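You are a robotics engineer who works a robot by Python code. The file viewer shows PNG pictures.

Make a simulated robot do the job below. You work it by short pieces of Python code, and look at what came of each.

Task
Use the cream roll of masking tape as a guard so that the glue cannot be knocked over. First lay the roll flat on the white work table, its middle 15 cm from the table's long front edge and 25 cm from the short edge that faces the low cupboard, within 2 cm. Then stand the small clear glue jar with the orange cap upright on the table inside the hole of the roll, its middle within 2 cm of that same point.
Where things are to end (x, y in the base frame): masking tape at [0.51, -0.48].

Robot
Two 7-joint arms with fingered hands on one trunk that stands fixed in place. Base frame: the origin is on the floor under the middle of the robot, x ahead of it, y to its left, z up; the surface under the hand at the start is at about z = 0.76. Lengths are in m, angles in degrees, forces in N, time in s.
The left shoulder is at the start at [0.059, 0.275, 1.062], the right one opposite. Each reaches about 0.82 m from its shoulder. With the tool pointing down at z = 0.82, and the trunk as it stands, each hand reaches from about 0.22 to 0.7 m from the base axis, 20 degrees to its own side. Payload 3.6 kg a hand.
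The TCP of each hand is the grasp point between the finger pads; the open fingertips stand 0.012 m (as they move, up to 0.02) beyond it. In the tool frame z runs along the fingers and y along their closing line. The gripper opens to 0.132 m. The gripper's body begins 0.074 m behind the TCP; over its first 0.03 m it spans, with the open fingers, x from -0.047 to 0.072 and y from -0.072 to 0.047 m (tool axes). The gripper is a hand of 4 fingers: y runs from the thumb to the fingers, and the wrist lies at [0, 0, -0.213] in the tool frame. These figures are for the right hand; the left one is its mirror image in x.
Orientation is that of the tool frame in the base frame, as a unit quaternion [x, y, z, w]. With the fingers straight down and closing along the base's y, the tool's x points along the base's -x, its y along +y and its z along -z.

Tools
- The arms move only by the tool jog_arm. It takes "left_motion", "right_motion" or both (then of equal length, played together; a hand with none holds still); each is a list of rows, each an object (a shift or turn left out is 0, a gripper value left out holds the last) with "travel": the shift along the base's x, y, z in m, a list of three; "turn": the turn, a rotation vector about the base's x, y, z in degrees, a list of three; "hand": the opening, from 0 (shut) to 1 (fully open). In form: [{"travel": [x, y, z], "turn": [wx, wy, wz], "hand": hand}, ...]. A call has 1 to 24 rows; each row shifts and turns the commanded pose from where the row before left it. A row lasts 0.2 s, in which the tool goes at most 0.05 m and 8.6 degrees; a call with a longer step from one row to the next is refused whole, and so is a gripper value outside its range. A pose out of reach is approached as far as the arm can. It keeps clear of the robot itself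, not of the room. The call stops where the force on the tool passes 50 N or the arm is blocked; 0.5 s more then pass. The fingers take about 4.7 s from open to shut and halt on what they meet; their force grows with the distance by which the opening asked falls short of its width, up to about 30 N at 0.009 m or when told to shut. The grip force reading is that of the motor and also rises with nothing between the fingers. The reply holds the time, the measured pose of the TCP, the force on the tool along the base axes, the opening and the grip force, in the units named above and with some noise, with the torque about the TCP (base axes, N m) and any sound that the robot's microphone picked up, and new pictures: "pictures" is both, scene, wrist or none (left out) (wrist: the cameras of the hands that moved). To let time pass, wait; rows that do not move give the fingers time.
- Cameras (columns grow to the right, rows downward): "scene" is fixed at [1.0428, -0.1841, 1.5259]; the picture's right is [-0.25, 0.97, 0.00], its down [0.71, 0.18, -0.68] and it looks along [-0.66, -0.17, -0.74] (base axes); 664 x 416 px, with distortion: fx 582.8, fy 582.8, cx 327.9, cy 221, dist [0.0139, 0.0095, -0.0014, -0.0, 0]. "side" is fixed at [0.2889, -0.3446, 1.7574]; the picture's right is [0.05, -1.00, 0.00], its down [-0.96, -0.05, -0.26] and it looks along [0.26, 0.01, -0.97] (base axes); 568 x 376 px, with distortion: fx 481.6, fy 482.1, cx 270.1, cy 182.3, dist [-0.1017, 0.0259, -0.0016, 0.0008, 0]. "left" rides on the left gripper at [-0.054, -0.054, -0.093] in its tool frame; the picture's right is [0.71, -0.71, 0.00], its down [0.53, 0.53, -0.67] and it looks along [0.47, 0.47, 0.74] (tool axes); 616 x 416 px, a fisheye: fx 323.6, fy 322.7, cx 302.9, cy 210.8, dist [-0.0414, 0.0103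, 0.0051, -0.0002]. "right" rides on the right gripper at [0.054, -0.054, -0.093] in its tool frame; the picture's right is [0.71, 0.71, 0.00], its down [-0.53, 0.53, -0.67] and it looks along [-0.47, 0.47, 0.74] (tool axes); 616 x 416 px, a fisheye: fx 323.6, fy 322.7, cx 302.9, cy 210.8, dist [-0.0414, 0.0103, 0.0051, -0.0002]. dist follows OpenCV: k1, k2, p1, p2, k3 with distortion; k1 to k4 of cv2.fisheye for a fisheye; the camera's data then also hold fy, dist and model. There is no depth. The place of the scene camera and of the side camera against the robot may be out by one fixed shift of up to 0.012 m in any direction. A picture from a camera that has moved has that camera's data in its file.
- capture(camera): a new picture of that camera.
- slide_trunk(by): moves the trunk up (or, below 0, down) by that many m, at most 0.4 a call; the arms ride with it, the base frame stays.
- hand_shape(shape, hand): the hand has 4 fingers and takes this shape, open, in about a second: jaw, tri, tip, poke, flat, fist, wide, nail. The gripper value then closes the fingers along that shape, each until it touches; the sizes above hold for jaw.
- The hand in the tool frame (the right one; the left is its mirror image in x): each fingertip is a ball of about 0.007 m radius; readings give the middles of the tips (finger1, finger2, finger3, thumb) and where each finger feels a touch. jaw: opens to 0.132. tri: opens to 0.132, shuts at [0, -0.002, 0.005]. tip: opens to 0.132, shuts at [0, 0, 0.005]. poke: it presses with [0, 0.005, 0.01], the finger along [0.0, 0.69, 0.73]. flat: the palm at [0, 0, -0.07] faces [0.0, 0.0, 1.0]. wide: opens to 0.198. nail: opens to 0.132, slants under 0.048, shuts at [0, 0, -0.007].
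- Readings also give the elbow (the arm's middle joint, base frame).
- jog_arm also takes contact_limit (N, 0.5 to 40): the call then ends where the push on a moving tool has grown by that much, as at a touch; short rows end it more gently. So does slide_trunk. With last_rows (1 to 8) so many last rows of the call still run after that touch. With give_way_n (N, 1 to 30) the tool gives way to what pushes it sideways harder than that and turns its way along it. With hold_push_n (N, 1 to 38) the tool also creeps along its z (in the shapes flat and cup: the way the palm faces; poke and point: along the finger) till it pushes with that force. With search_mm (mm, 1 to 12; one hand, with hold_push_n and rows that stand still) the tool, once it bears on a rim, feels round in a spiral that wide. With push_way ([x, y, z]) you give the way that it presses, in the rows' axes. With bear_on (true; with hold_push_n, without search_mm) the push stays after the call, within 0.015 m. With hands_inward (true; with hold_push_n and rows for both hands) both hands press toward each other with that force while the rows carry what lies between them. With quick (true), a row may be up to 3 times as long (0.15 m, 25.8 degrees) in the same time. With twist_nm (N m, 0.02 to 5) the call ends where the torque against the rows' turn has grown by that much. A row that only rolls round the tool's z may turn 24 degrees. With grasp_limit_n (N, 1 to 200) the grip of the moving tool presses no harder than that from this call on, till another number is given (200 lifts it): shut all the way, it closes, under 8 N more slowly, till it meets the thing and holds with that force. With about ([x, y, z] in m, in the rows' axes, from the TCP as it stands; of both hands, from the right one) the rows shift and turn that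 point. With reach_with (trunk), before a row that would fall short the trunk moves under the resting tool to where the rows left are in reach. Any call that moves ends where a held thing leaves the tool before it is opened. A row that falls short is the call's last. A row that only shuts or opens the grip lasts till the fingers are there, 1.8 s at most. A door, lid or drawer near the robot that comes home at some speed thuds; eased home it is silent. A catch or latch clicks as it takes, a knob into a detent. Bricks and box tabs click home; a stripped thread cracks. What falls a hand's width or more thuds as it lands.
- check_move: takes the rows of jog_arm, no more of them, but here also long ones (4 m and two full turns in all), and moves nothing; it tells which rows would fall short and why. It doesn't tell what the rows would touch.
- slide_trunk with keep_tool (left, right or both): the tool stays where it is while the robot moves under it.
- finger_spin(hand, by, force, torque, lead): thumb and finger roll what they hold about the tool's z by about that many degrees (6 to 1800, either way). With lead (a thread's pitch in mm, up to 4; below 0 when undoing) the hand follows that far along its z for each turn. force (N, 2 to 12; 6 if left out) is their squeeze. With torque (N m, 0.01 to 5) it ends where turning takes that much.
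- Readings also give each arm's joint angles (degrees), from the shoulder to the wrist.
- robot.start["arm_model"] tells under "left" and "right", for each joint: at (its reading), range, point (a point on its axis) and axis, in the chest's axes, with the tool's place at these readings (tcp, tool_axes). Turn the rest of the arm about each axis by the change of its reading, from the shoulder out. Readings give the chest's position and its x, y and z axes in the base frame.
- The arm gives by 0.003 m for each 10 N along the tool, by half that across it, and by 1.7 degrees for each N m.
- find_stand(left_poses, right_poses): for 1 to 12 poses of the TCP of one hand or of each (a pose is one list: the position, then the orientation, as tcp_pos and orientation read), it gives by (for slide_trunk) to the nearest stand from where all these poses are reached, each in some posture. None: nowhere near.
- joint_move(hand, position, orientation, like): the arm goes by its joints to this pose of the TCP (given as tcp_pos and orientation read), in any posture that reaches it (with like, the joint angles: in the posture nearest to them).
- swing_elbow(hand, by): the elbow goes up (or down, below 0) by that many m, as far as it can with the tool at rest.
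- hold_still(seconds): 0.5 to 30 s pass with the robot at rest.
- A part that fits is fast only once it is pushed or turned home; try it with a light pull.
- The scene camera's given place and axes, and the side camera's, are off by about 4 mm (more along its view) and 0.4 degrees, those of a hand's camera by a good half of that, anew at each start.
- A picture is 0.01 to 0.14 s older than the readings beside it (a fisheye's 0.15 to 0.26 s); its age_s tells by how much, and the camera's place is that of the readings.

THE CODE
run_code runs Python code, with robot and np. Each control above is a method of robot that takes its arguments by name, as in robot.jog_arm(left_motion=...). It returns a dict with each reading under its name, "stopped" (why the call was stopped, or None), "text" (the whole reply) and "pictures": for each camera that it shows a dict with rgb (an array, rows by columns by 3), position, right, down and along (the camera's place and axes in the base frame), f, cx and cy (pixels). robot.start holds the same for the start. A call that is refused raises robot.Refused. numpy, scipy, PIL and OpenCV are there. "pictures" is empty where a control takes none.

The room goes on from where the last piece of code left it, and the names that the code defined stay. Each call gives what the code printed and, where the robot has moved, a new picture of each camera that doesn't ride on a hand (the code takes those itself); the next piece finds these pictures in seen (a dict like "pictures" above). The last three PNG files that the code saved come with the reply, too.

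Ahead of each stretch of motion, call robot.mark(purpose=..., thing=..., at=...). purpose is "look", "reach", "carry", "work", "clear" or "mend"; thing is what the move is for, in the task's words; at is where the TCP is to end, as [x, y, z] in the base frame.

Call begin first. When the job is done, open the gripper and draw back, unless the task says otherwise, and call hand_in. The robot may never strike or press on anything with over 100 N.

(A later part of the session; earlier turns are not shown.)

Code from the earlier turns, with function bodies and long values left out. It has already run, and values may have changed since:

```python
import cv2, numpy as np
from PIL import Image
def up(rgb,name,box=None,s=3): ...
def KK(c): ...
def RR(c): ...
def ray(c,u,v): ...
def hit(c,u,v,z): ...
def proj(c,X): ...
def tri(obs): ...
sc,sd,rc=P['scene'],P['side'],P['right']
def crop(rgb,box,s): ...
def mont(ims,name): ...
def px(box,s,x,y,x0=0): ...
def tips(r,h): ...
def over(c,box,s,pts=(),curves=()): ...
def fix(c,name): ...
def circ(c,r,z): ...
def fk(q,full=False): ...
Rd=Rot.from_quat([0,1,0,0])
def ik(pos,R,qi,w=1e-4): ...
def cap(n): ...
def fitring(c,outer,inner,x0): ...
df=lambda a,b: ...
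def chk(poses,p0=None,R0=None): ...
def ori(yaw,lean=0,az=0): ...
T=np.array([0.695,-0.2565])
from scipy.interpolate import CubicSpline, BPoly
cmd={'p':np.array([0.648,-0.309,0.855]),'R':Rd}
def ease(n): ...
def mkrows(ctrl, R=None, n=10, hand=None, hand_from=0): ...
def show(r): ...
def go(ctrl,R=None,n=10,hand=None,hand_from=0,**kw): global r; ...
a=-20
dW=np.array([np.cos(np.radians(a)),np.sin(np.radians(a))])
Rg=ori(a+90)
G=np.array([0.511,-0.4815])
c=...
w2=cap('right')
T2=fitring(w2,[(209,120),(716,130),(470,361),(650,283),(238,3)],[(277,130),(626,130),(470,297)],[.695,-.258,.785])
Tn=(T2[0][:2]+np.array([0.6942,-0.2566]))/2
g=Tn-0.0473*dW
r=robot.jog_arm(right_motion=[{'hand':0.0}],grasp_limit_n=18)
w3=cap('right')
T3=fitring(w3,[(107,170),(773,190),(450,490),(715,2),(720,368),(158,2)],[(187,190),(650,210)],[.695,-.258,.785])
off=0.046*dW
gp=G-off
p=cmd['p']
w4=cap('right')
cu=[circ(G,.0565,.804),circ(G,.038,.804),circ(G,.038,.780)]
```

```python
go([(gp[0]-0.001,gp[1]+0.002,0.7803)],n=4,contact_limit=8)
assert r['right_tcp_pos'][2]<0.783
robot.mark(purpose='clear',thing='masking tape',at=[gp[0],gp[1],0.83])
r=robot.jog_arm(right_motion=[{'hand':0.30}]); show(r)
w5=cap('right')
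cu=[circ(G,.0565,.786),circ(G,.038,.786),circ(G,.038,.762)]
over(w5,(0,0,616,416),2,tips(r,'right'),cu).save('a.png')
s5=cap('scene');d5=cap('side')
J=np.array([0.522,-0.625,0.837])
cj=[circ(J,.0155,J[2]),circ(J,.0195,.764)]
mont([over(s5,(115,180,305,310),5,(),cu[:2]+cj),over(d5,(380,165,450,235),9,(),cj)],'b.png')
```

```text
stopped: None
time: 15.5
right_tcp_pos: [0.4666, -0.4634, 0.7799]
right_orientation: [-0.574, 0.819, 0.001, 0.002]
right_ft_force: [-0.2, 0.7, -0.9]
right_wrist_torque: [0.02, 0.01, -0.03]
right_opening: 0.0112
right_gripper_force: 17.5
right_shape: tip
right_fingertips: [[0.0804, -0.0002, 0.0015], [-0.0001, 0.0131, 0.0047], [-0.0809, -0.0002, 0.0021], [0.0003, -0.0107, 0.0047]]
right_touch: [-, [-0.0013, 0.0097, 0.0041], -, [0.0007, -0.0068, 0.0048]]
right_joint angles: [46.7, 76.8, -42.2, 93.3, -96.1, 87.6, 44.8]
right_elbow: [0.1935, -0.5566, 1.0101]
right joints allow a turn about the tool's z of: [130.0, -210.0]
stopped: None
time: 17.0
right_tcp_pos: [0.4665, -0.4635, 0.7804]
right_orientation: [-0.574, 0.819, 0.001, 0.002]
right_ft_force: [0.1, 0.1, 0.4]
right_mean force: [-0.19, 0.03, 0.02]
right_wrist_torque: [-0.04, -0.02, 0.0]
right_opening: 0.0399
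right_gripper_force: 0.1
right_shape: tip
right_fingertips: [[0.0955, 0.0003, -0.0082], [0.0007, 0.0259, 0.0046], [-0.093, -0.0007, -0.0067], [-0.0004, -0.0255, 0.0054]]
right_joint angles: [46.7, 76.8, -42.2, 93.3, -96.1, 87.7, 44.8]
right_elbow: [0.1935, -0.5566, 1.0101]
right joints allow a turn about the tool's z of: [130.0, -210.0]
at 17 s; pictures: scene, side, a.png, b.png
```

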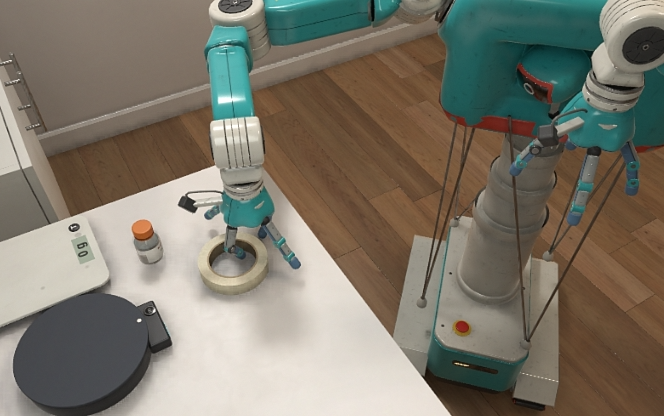

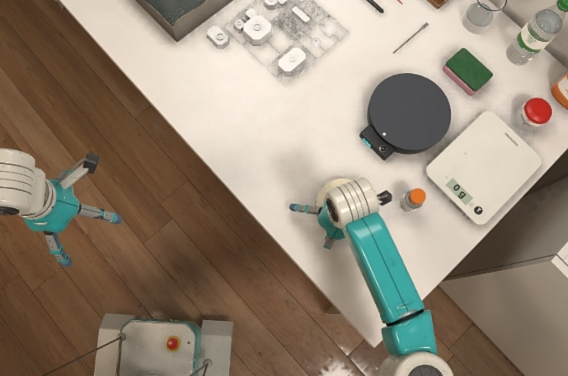

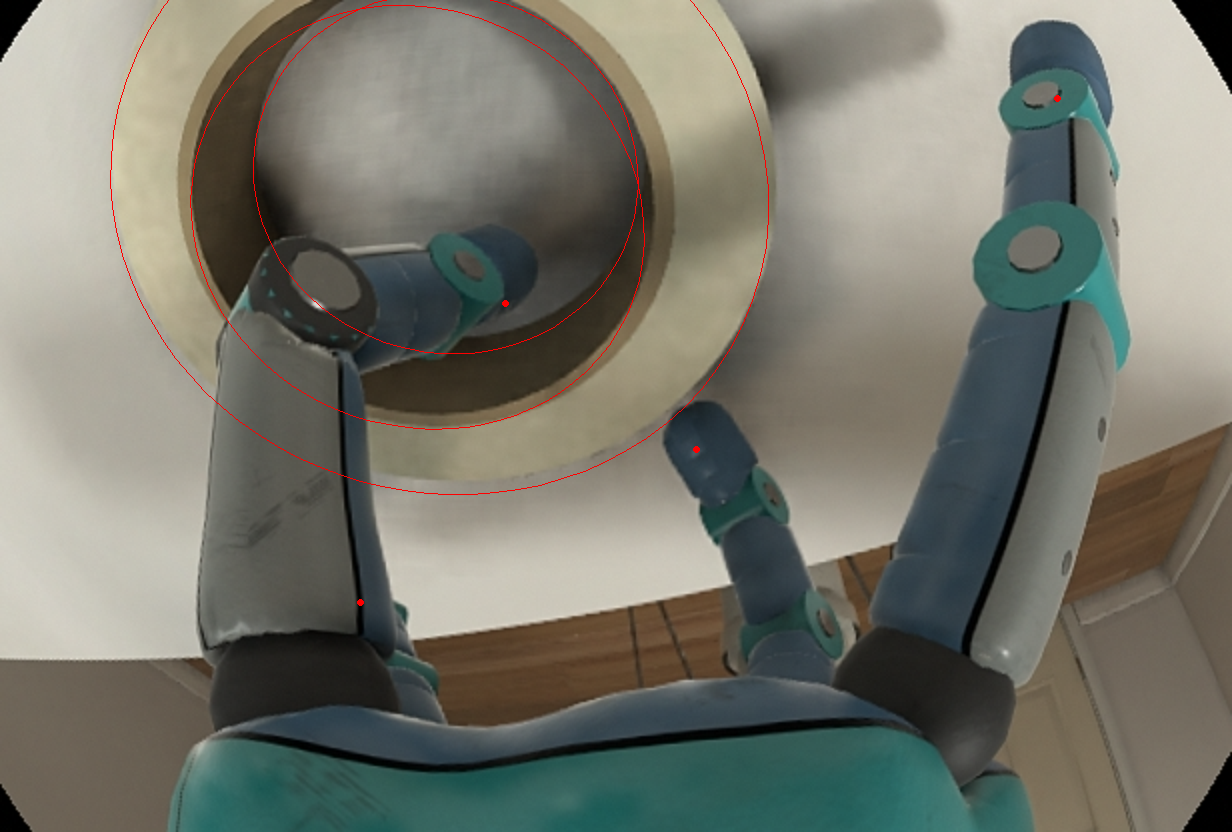

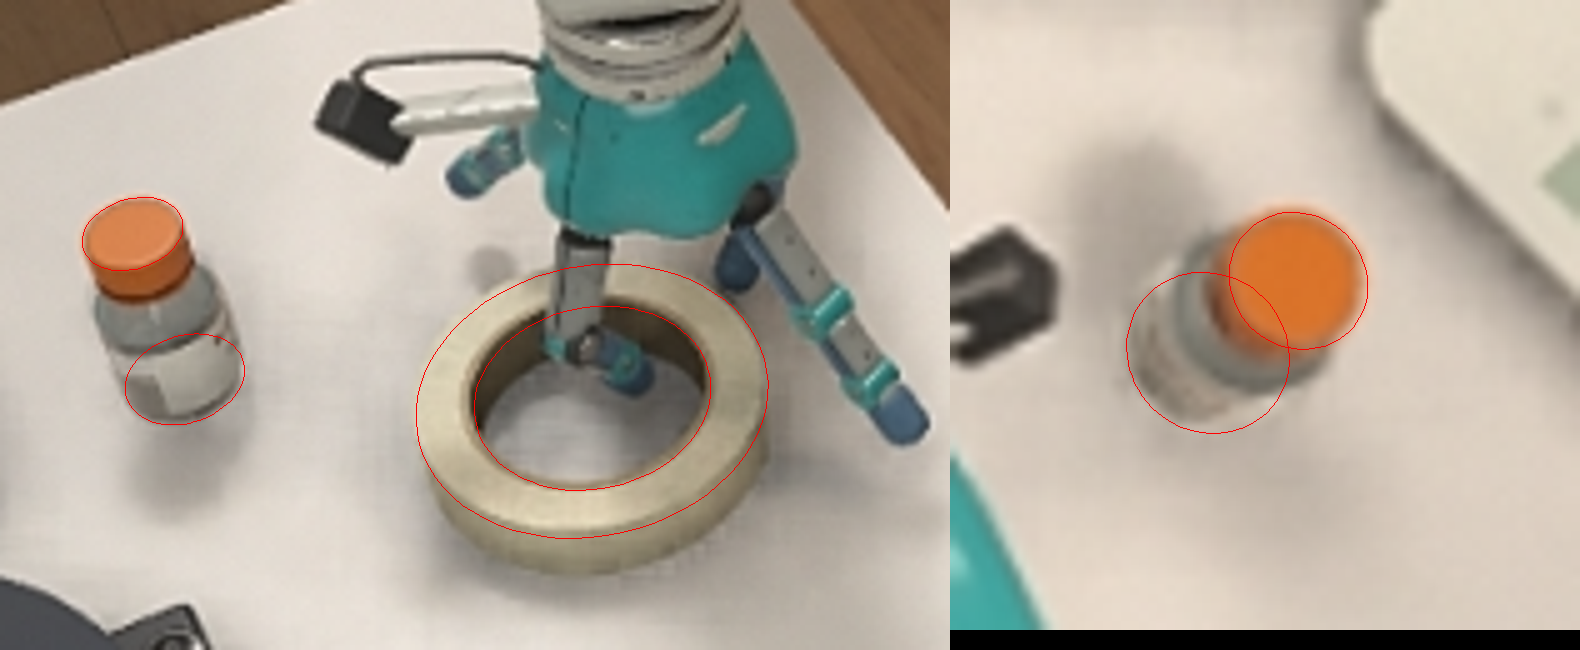

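```python
robot.mark(purpose='reach',thing='glue jar',at=[J[0],J[1],0.802])
cmd['p']=np.array(r['right_tcp_pos']); p=cmd['p']
ctrl=[(p[0],p[1],0.885),(p[0]+0.003,p[1]-0.01,0.895),(J[0],J[1],0.872)]
print(mkrows(ctrl,n=11)[1])
go(ctrl,n=11,hand=0.7,hand_from=3)
assert r['stopped'] is None
r=robot.hand_shape(shape='jaw',hand='right'); show(r)
w6=cap('right')
cj=[circ(J,.0155,J[2]),circ(J,.0155,J[2]-.015),circ(J,.0195,.763),circ(J,.0195,.803)]
over(w6,(0,0,616,416),2,tips(r,'right'),cu+cj).save('a.png')
mont([over(w6,(230,40,380,240),5,(),cj),crop(w6['rgb'],(230,40,380,240),5)],'b.png')
```

```text
[[ 0.467 -0.464  0.78 ]
 [ 0.467 -0.464  0.792]
 [ 0.467 -0.464  0.81 ]
 [ 0.467 -0.466  0.834]
 [ 0.47  -0.473  0.859]
 [ 0.477 -0.494  0.877]
 [ 0.486 -0.522  0.882]
 [ 0.496 -0.55   0.881]
 [ 0.505 -0.575  0.879]
 [ 0.512 -0.597  0.876]
 [ 0.518 -0.614  0.874]
 [ 0.522 -0.625  0.872]]
stopped: None
time: 19.7
right_tcp_pos: [0.5225, -0.6253, 0.8719]
right_orientation: [-0.574, 0.819, -0.001, 0.0]
right_ft_force: [-0.6, 0.1, 0.4]
right_wrist_torque: [-0.01, 0.01, 0.02]
right_opening: 0.0908
right_gripper_force: 0.1
right_shape: tip
right_fingertips: [[0.0959, 0.0001, -0.0095], [-0.0001, 0.052, 0.0051], [-0.0902, -0.0001, -0.0044], [0.0, -0.0526, 0.0065]]
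right_joint angles: [68.2, 70.9, -45.0, 42.4, -100.7, 98.2, 4.8]
right_elbow: [0.2543, -0.5231, 1.0503]
right joints allow a turn about the tool's z of: [170.0, -170.0]
stopped: None
time: 20.6
right_tcp_pos: [0.5225, -0.6252, 0.8718]
right_orientation: [-0.573, 0.82, -0.001, 0.0]
right_ft_force: [-0.3, -0.2, -0.3]
right_wrist_torque: [0.01, 0.0, 0.02]
right_opening: 0.131
right_gripper_force: 0.0
right_shape: jaw
right_fingertips: [[0.0737, -0.0003, 0.0047], [0.0002, 0.0733, 0.0057], [-0.0729, 0.0001, 0.0051], [-0.0005, -0.0728, 0.0046]]
right_joint angles: [68.1, 71.0, -45.0, 42.7, -100.7, 98.2, 5.0]
right_elbow: [0.2543, -0.5231, 1.0503]
at 21 s; pictures: scene, side, a.png, b.png
```

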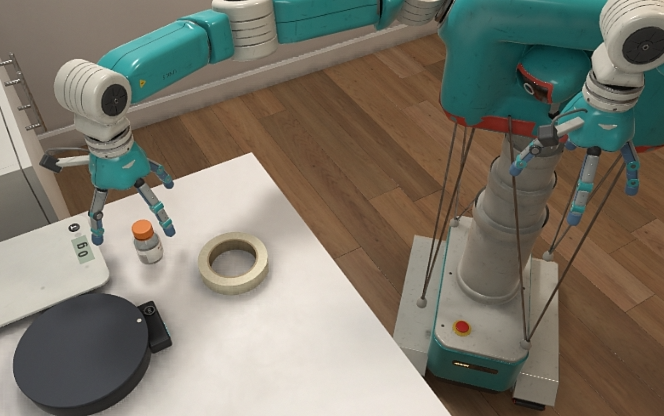

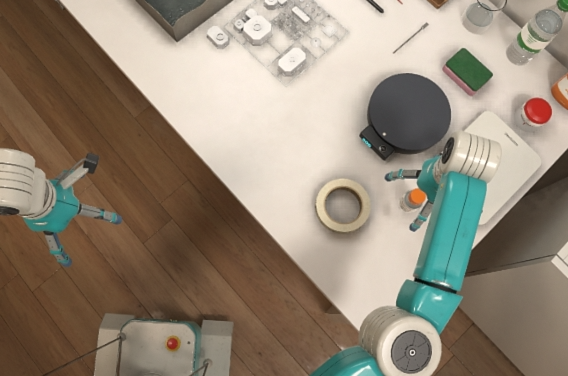

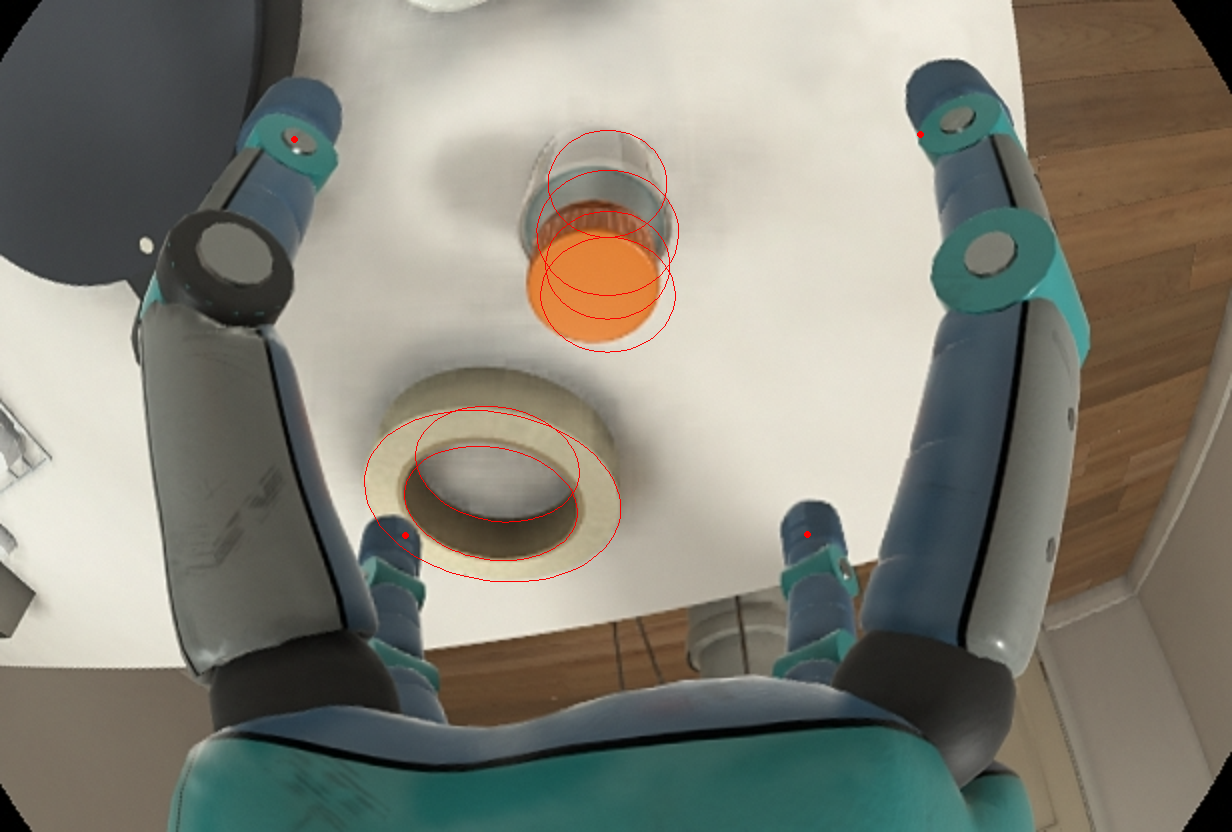

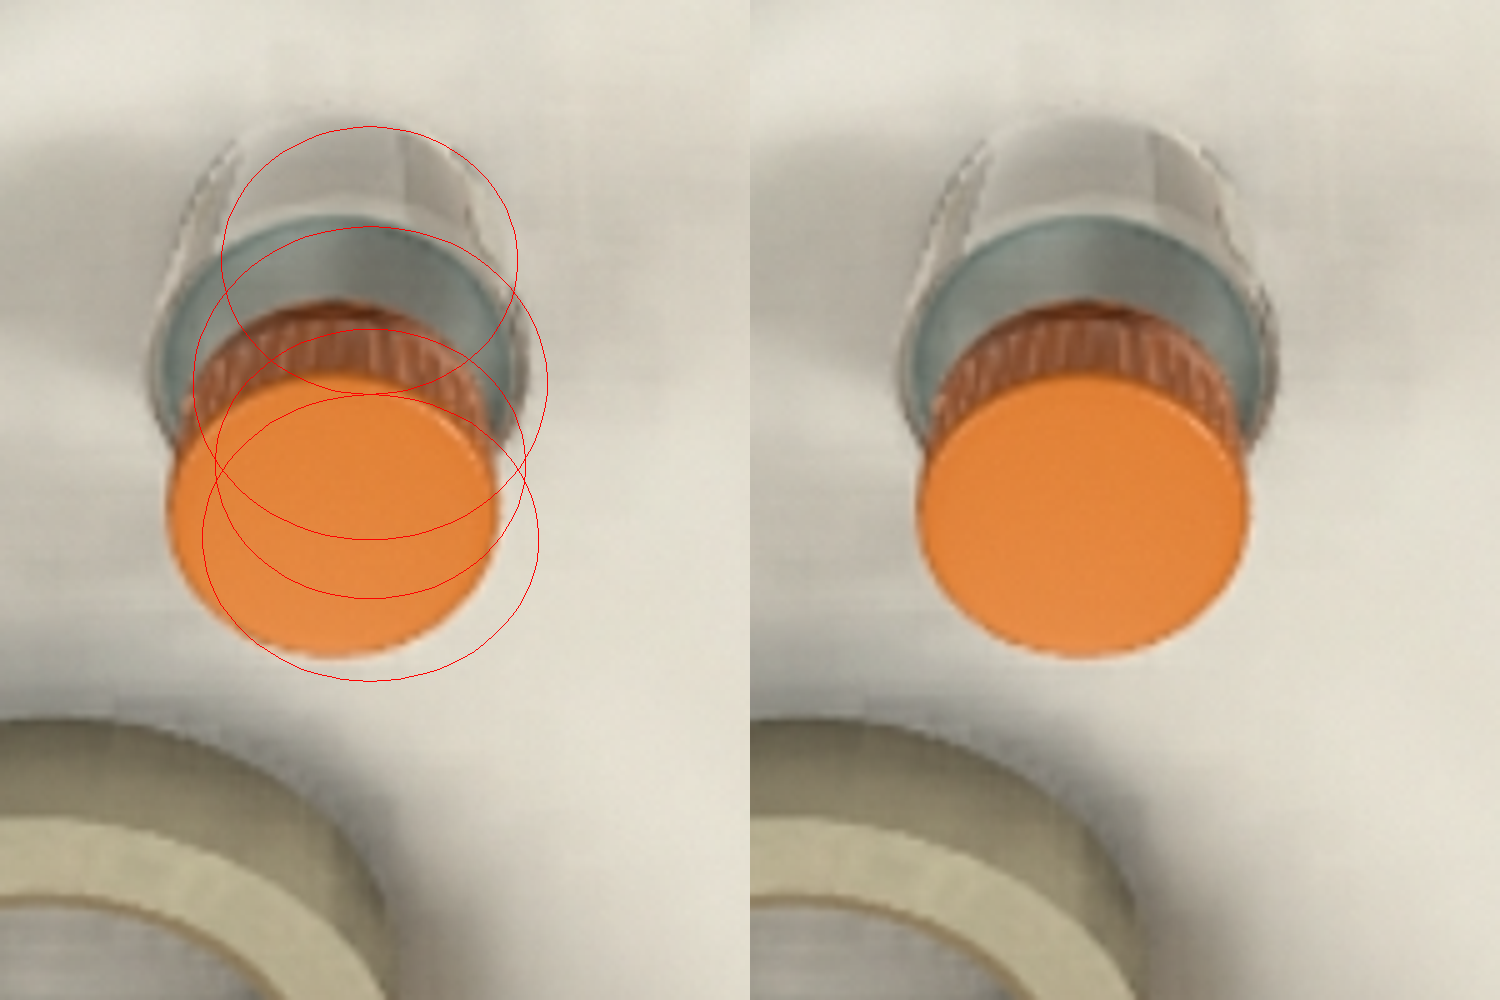

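```python
print(hit(w6,*px((230,40),5,333,515),0.837).tolist())
Jg=np.array([0.5240,-0.6238])
go([(*Jg,0.8015)],n=11,hand=0.45)
assert r['stopped'] is None and abs(r['right_ft_force'][2])<4
r=robot.jog_arm(right_motion=[{'hand':0.0}],grasp_limit_n=12); show(r)
w7=cap('right'); s7=cap('scene')
cj=[circ(Jg,.0155,J[2]),circ(Jg,.0205,.763),circ(Jg,.0205,.803)]
over(w7,(0,0,616,416),2,tips(r,'right'),cj).save('a.png')
over(s7,(80,170,290,310),6,(),cu[:2]).save('b.png')
```

```text
[0.5264720293993801, -0.626482685176287, 0.837]
stopped: None
time: 23.2
right_tcp_pos: [0.5243, -0.6244, 0.8012]
right_orientation: [-0.573, 0.82, -0.001, 0.0]
right_ft_force: [-0.4, 0.5, 1.0]
right_wrist_torque: [0.0, 0.01, 0.01]
right_opening: 0.059
right_gripper_force: 0.1
right_shape: jaw
right_fingertips: [[0.0364, -0.0006, 0.0048], [0.0001, 0.0359, 0.0054], [-0.0356, -0.0001, 0.0046], [0.0005, -0.0359, 0.0049]]
right_joint angles: [61.6, 67.7, -45.4, 41.7, -100.0, 90.4, 4.9]
right_elbow: [0.2524, -0.5208, 1.0174]
right joints allow a turn about the tool's z of: [170.0, -170.0]
stopped: None
time: 24.7
right_tcp_pos: [0.5243, -0.6246, 0.8011]
right_orientation: [-0.573, 0.82, -0.001, 0.0]
right_ft_force: [0.2, 0.2, -0.5]
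right_mean force: [0.08, 0.02, 0.06]
right_wrist_torque: [0.0, -0.01, -0.02]
right_opening: 0.0367
right_gripper_force: 8.2
right_shape: jaw
right_fingertips: [[0.0247, 0.0007, 0.0052], [-0.0001, 0.0261, 0.0058], [-0.0253, -0.0003, 0.0047], [0.0, -0.0236, 0.0045]]
right_touch: [[0.0199, -0.0006, 0.0053], [0.0009, 0.0204, 0.0048], [-0.0212, -0.0006, 0.0045], [-0.0013, -0.0201, 0.0046]]
right_joint angles: [61.5, 67.7, -45.4, 41.7, -100.0, 90.4, 5.0]
right_elbow: [0.2524, -0.5208, 1.0174]
right joints allow a turn about the tool's z of: [170.0, -170.0]
at 25 s; pictures: scene, side, a.png, b.png
```

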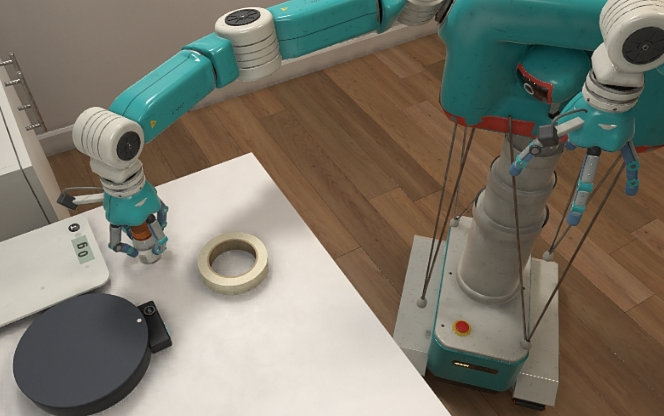

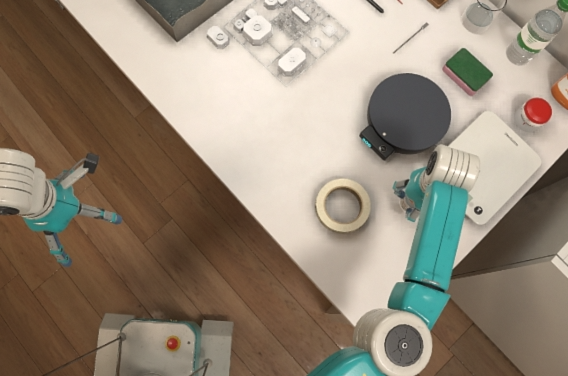

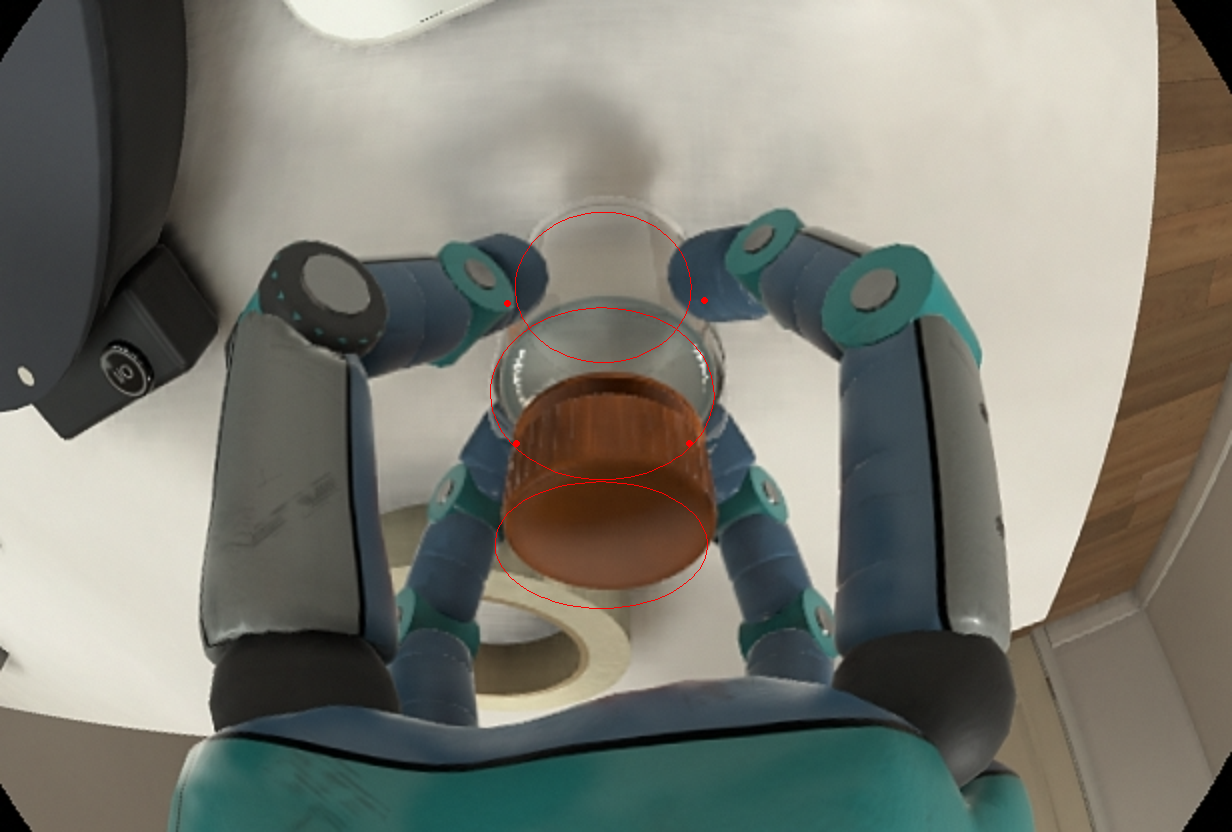

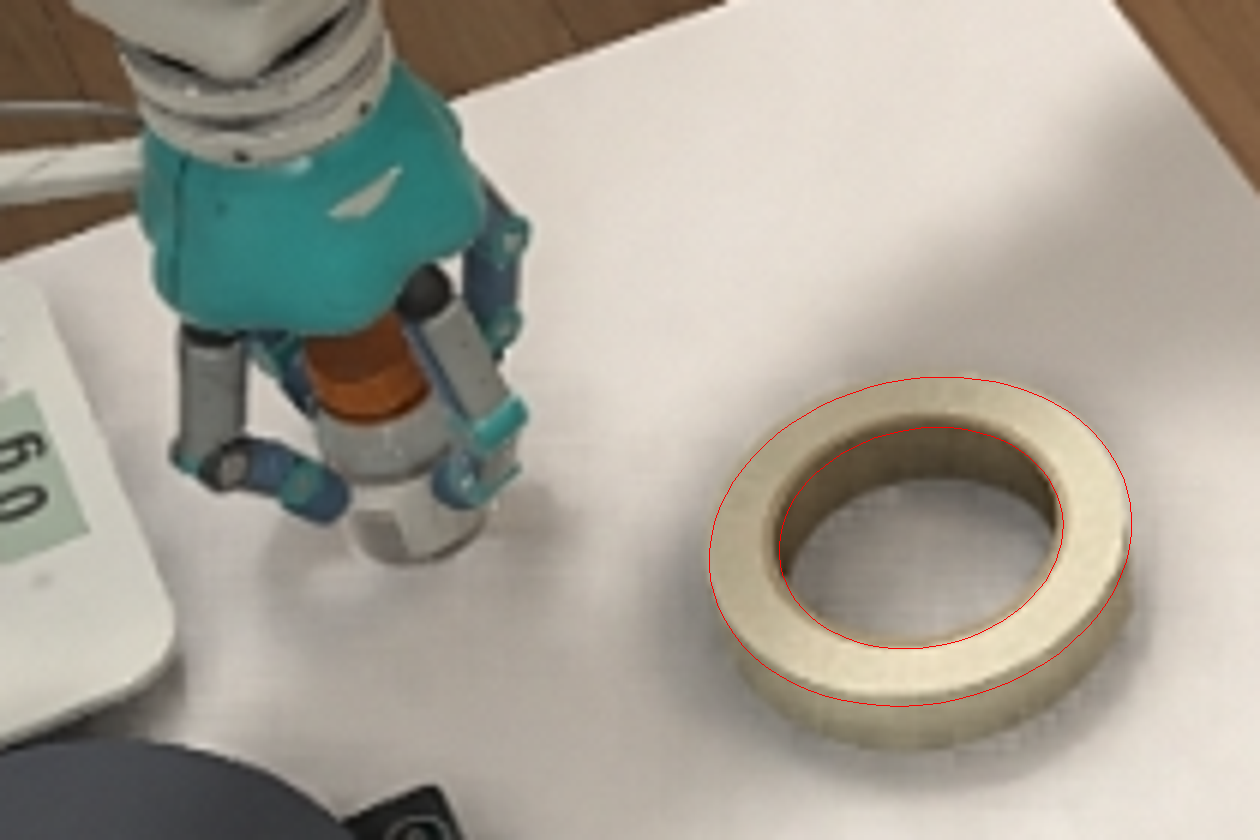

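```python
Gj=np.array([0.5105,-0.4812])
robot.mark(purpose='carry',thing='glue jar',at=[Gj[0],Gj[1],0.801])
p=cmd['p']
ctrl=[(p[0],p[1],0.875),(Gj[0],Gj[1]-0.005,0.885),(*Gj,0.835)]
print(mkrows(ctrl,n=11)[1])
go(ctrl,n=11)
w8=cap('right'); s8=cap('scene')
over(w8,(0,0,616,416),2,(),cu).save('a.png')
over(s8,(130,150,320,310),6,(),cu[:2]).save('b.png')
```

```text
[[ 0.524 -0.624  0.801]
 [ 0.524 -0.623  0.81 ]
 [ 0.524 -0.619  0.824]
 [ 0.523 -0.609  0.838]
 [ 0.521 -0.593  0.851]
 [ 0.519 -0.573  0.86 ]
 [ 0.517 -0.551  0.865]
 [ 0.515 -0.528  0.866]
 [ 0.513 -0.508  0.862]
 [ 0.511 -0.492  0.854]
 [ 0.511 -0.484  0.844]
 [ 0.51  -0.481  0.835]]
stopped: None
time: 27.4
right_tcp_pos: [0.5112, -0.4815, 0.8347]
right_orientation: [-0.573, 0.82, -0.001, 0.0]
right_ft_force: [0.2, 0.1, -1.0]
right_wrist_torque: [0.0, -0.01, -0.01]
right_opening: 0.0366
right_gripper_force: 11.8
right_shape: jaw
right_fingertips: [[0.0247, 0.0007, 0.0052], [-0.0001, 0.0244, 0.0049], [-0.0253, -0.0003, 0.0047], [-0.0001, -0.023, 0.0052]]
right_touch: [[0.0196, -0.0001, 0.0052], [0.0007, 0.0209, 0.0055], [-0.0212, 0.0, 0.0055], [0.0009, -0.0194, 0.0053]]
right_joint angles: [57.7, 73.2, -43.2, 80.2, -95.8, 95.5, 37.6]
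right_elbow: [0.2241, -0.5396, 1.0233]
right joints allow a turn about the tool's z of: [130.0, -210.0]
at 27 s; pictures: scene, side, a.png, b.png
```

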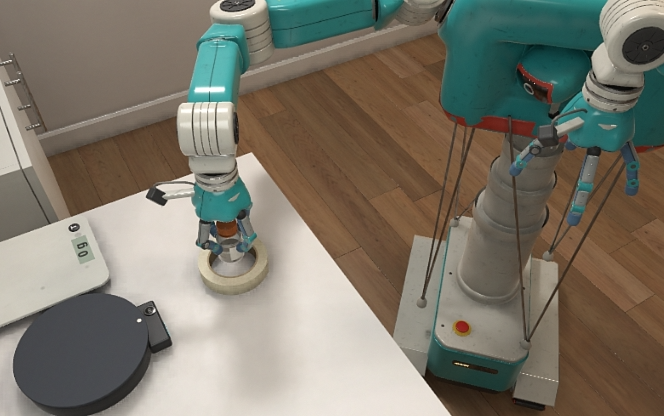

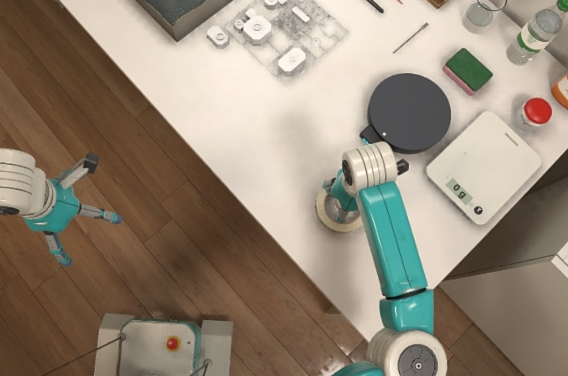

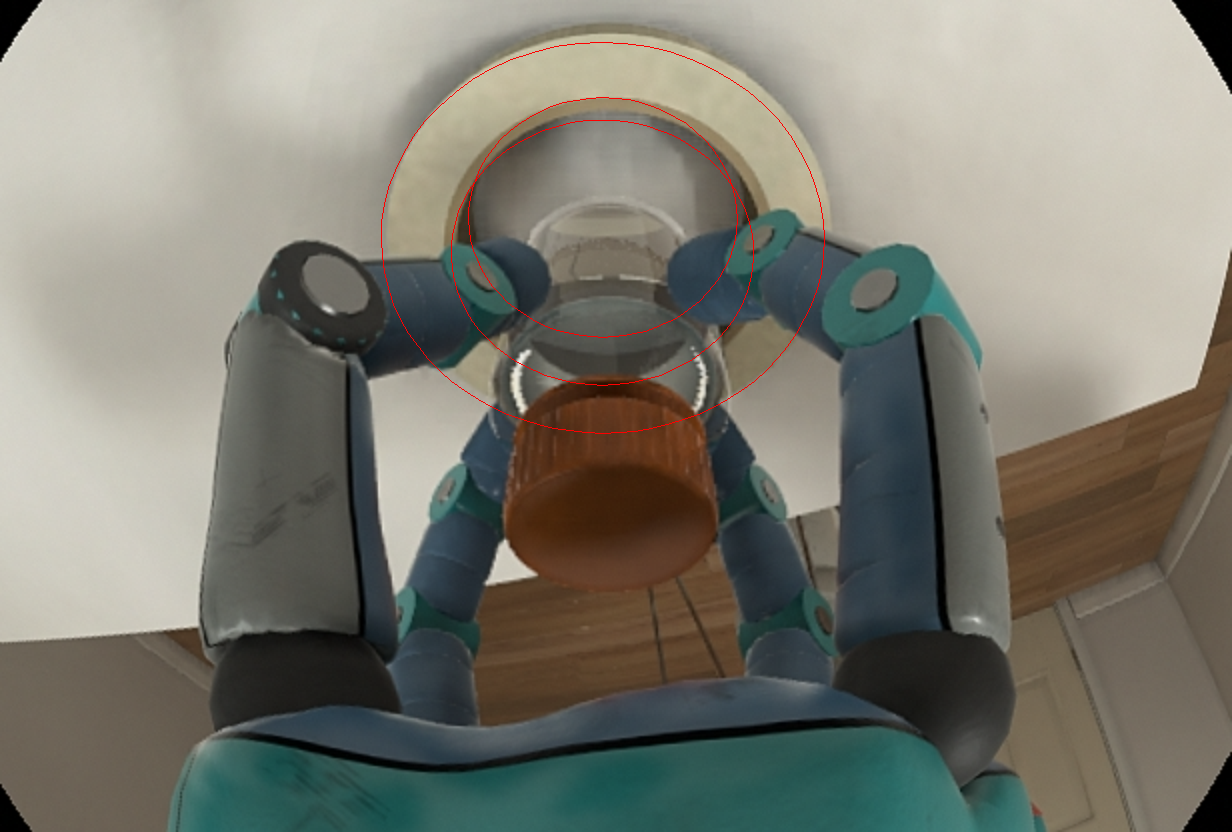

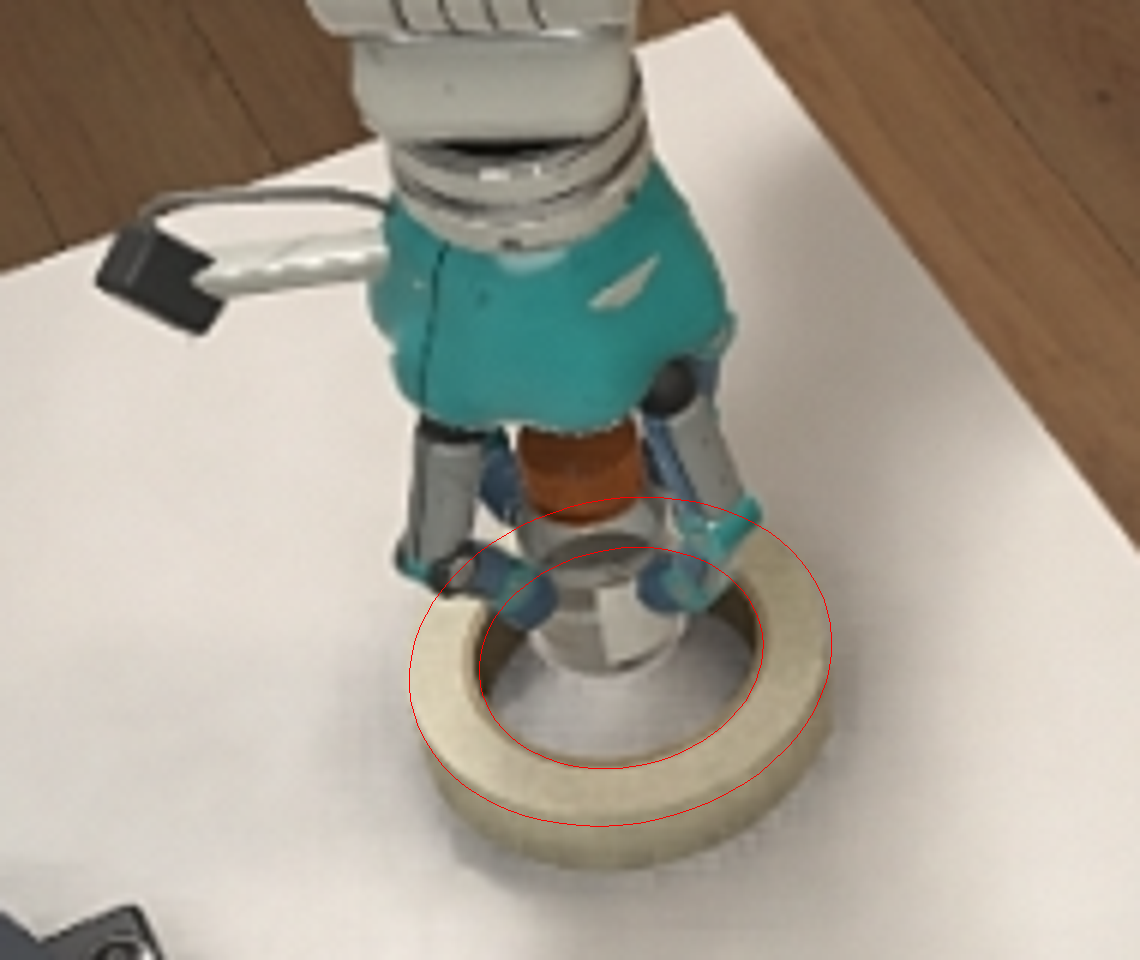

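```python
go([(*Gj,0.8003)],n=8,contact_limit=4)
w9=cap('right'); s9=cap('scene')
mont([crop(w9['rgb'],(130,20,480,330),2),crop(s9['rgb'],(170,180,290,305),5)],'a.png')
```

```text
stopped: None
time: 29.5
right_tcp_pos: [0.5102, -0.481, 0.8009]
right_orientation: [-0.573, 0.82, -0.001, 0.0]
right_ft_force: [0.0, 0.7, 1.2]
right_wrist_torque: [0.02, 0.02, -0.02]
right_opening: 0.0362
right_gripper_force: 12.5
right_shape: jaw
right_fingertips: [[0.0247, 0.0007, 0.0052], [-0.0001, 0.0244, 0.0049], [-0.0253, -0.0003, 0.0047], [-0.0001, -0.023, 0.0052]]
right_touch: [[0.0198, 0.0001, 0.0053], [-0.0004, 0.0211, 0.0057], [-0.022, 0.0, 0.0052], [-0.0001, -0.0198, 0.0053]]
right_joint angles: [54.7, 71.7, -44.2, 79.7, -97.3, 91.5, 37.4]
right_elbow: [0.2231, -0.538, 1.0107]
right joints allow a turn about the tool's z of: [130.0, -210.0]
at 30 s; pictures: scene, side, a.png
```

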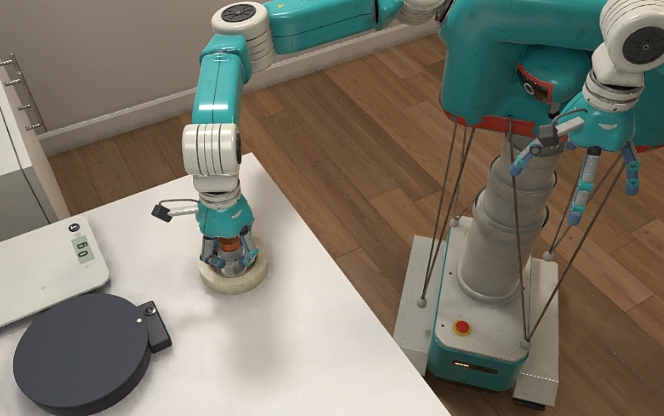

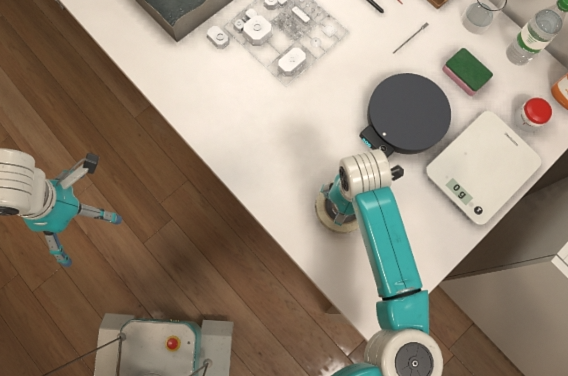

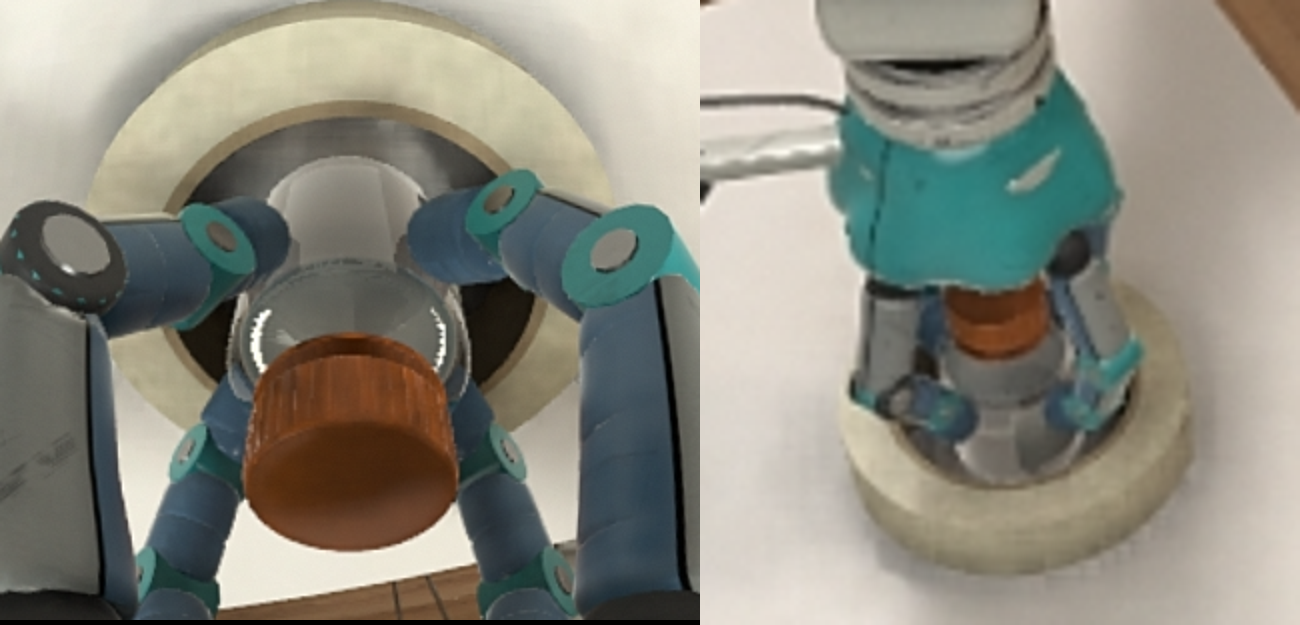

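```python
end=(0.43,-0.48,0.95)
robot.mark(purpose='clear',thing='glue jar',at=list(end))
r=robot.jog_arm(right_motion=[{'hand':0.46}]); show(r)
assert r['right_opening']>0.053 and r['stopped'] is None
ctrl=[(*Gj,0.90),(*Gj,0.94),end]
print(mkrows(ctrl,n=11)[1])
go(ctrl,n=11,hand=1.0,hand_from=1)
wA=cap('right'); sA=cap('scene'); dA=cap('side')
G0=np.array([0.51,-0.48]); cc=[circ(G0,.0565,.786),circ(G0,.0155,.837)]
mont([over(sA,(180,205,290,305),6,(),cc),over(dA,(300,160,390,250),7,(),cc)],'a.png')
over(wA,(0,0,616,416),2,(),cc).save('b.png')
mont([Image.fromarray(df(sA,sc)),Image.fromarray(df(dA,sd))],'c.png')
```

```text
stopped: None
time: 30.9
right_tcp_pos: [0.5105, -0.483, 0.7993]
right_orientation: [-0.573, 0.82, -0.001, 0.0]
right_ft_force: [0.5, -0.5, -0.2]
right_mean force: [0.26, 0.15, 0.85]
right_wrist_torque: [-0.04, 0.01, 0.0]
right_opening: 0.0597
right_gripper_force: 0.0
right_shape: jaw
right_fingertips: [[0.0369, -0.0004, 0.0051], [-0.0003, 0.0371, 0.0062], [-0.0368, -0.0003, 0.0057], [-0.0001, -0.0369, 0.0048]]
right_joint angles: [54.7, 71.7, -44.2, 79.8, -97.4, 91.5, 37.4]
right_elbow: [0.2231, -0.538, 1.0107]
right joints allow a turn about the tool's z of: [130.0, -210.0]
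[[ 0.51  -0.481  0.8  ]
 [ 0.51  -0.481  0.809]
 [ 0.51  -0.481  0.824]
 [ 0.51  -0.481  0.842]
 [ 0.509 -0.481  0.863]
 [ 0.507 -0.481  0.886]
 [ 0.5   -0.481  0.909]
 [ 0.488 -0.481  0.928]
 [ 0.47  -0.481  0.94 ]
 [ 0.453 -0.48   0.946]
 [ 0.439 -0.48   0.949]
 [ 0.43  -0.48   0.95 ]]
stopped: None
time: 33.6
right_tcp_pos: [0.4301, -0.4802, 0.9486]
right_orientation: [-0.573, 0.82, -0.002, 0.001]
right_ft_force: [-0.3, 0.3, 0.2]
right_wrist_torque: [-0.04, 0.02, -0.02]
right_opening: 0.1312
right_gripper_force: 0.1
right_shape: jaw
right_fingertips: [[0.0733, -0.0002, 0.0056], [0.0008, 0.0733, 0.0047], [-0.0734, -0.0003, 0.0052], [0.0, -0.073, 0.0047]]
right_joint angles: [60.3, 90.9, -38.2, 97.7, -80.6, 102.8, 44.7]
right_elbow: [0.1626, -0.571, 1.0954]
right joints allow a turn about the tool's z of: [120.0, -210.0]
at 34 s; pictures: scene, side, a.png, b.png, c.png
```

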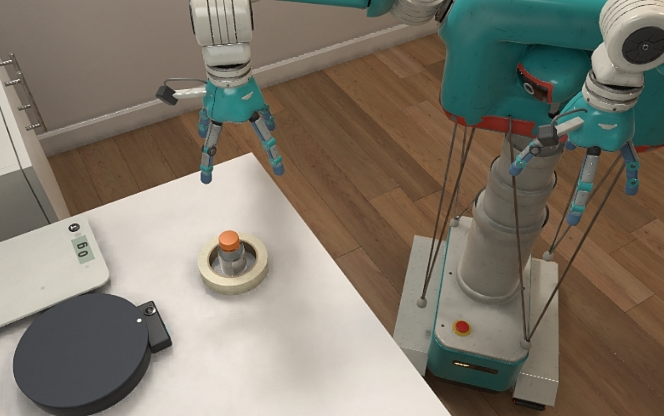

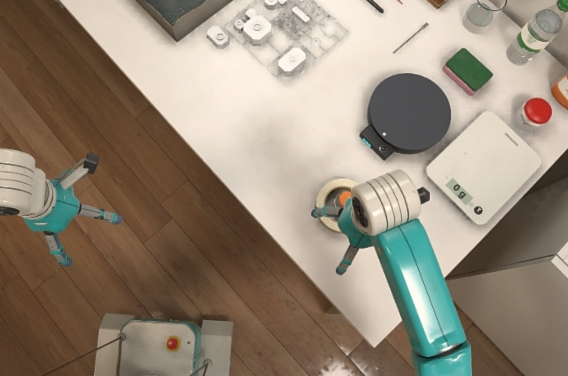

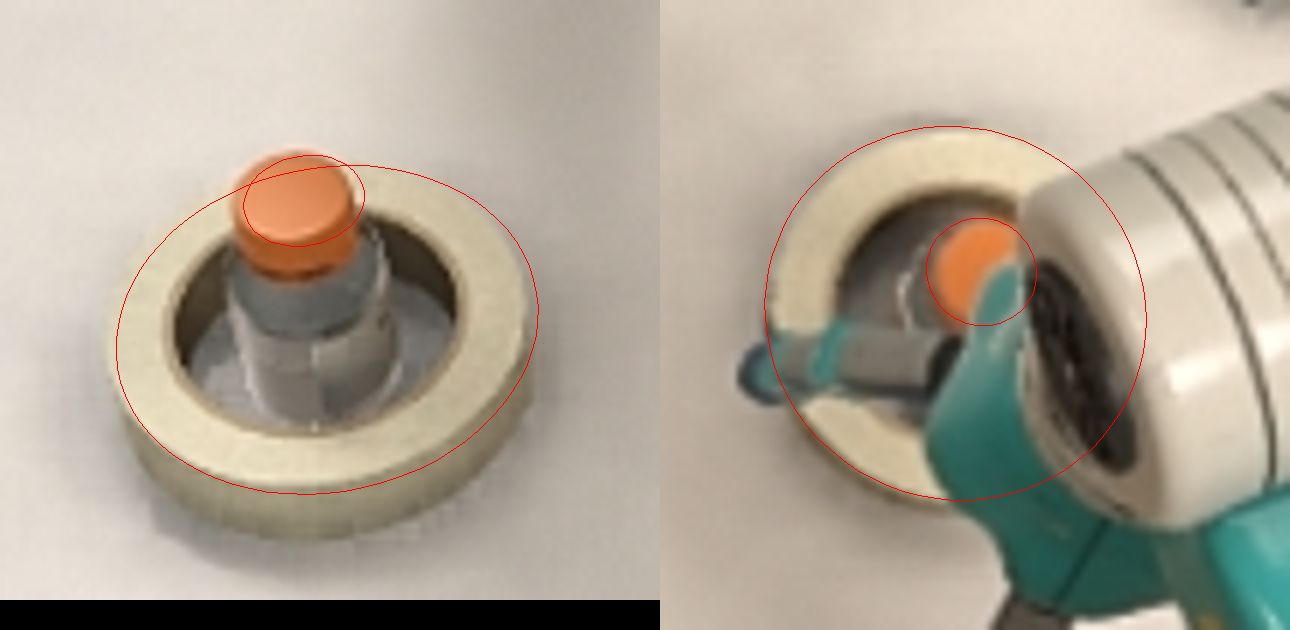

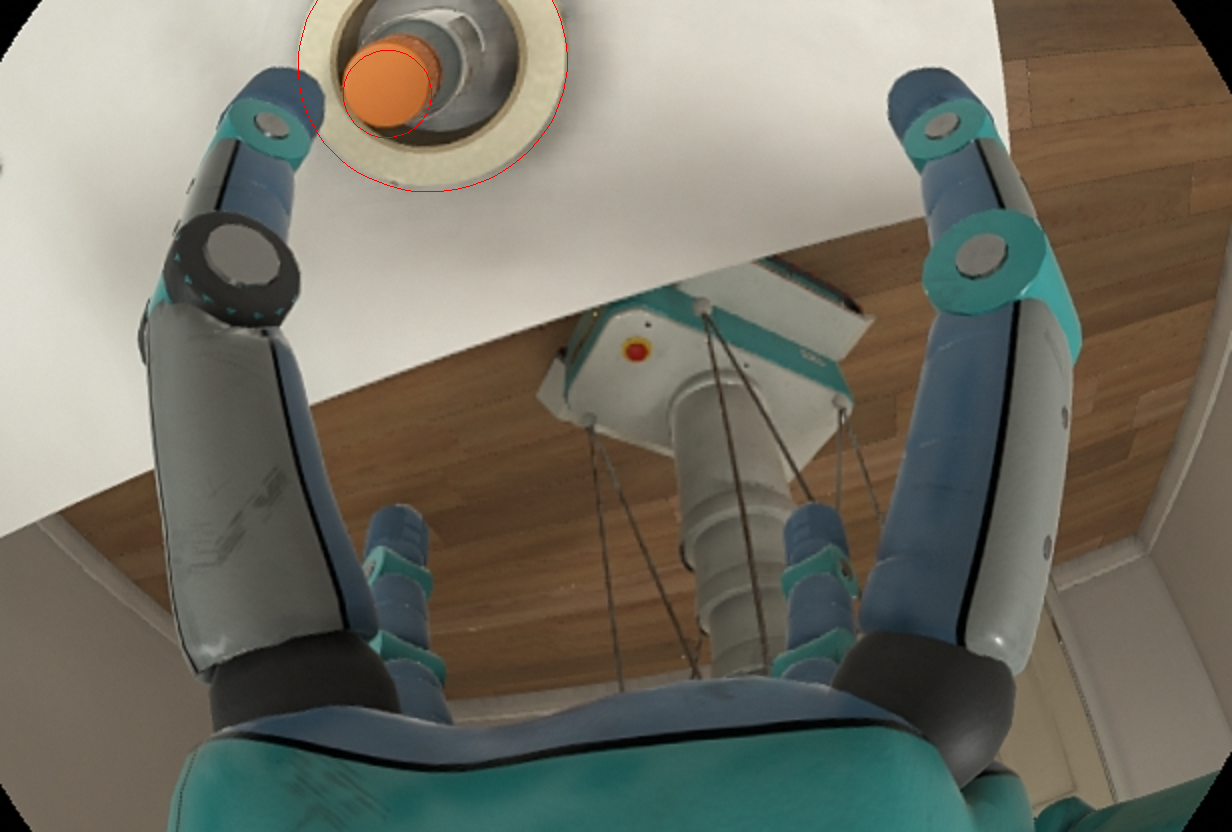

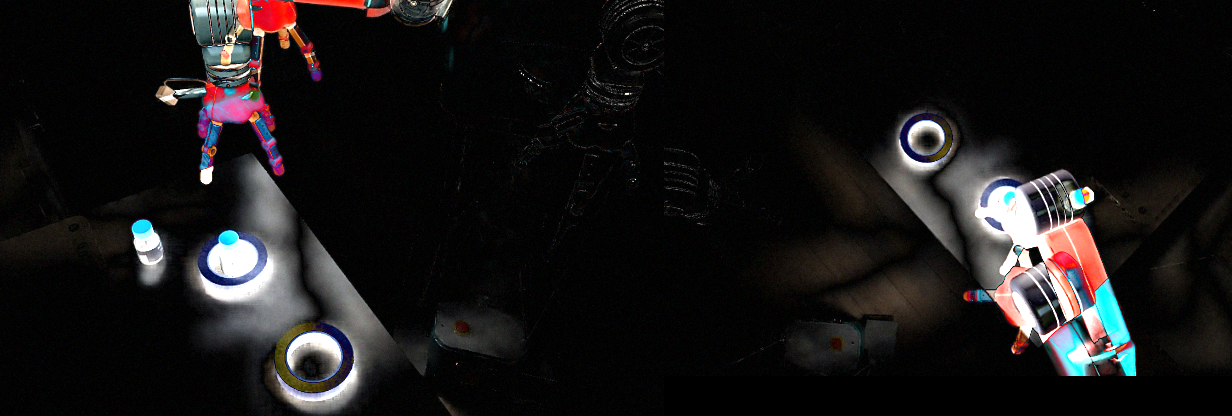

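Request:
hand_in()

```text
Handed in.
```

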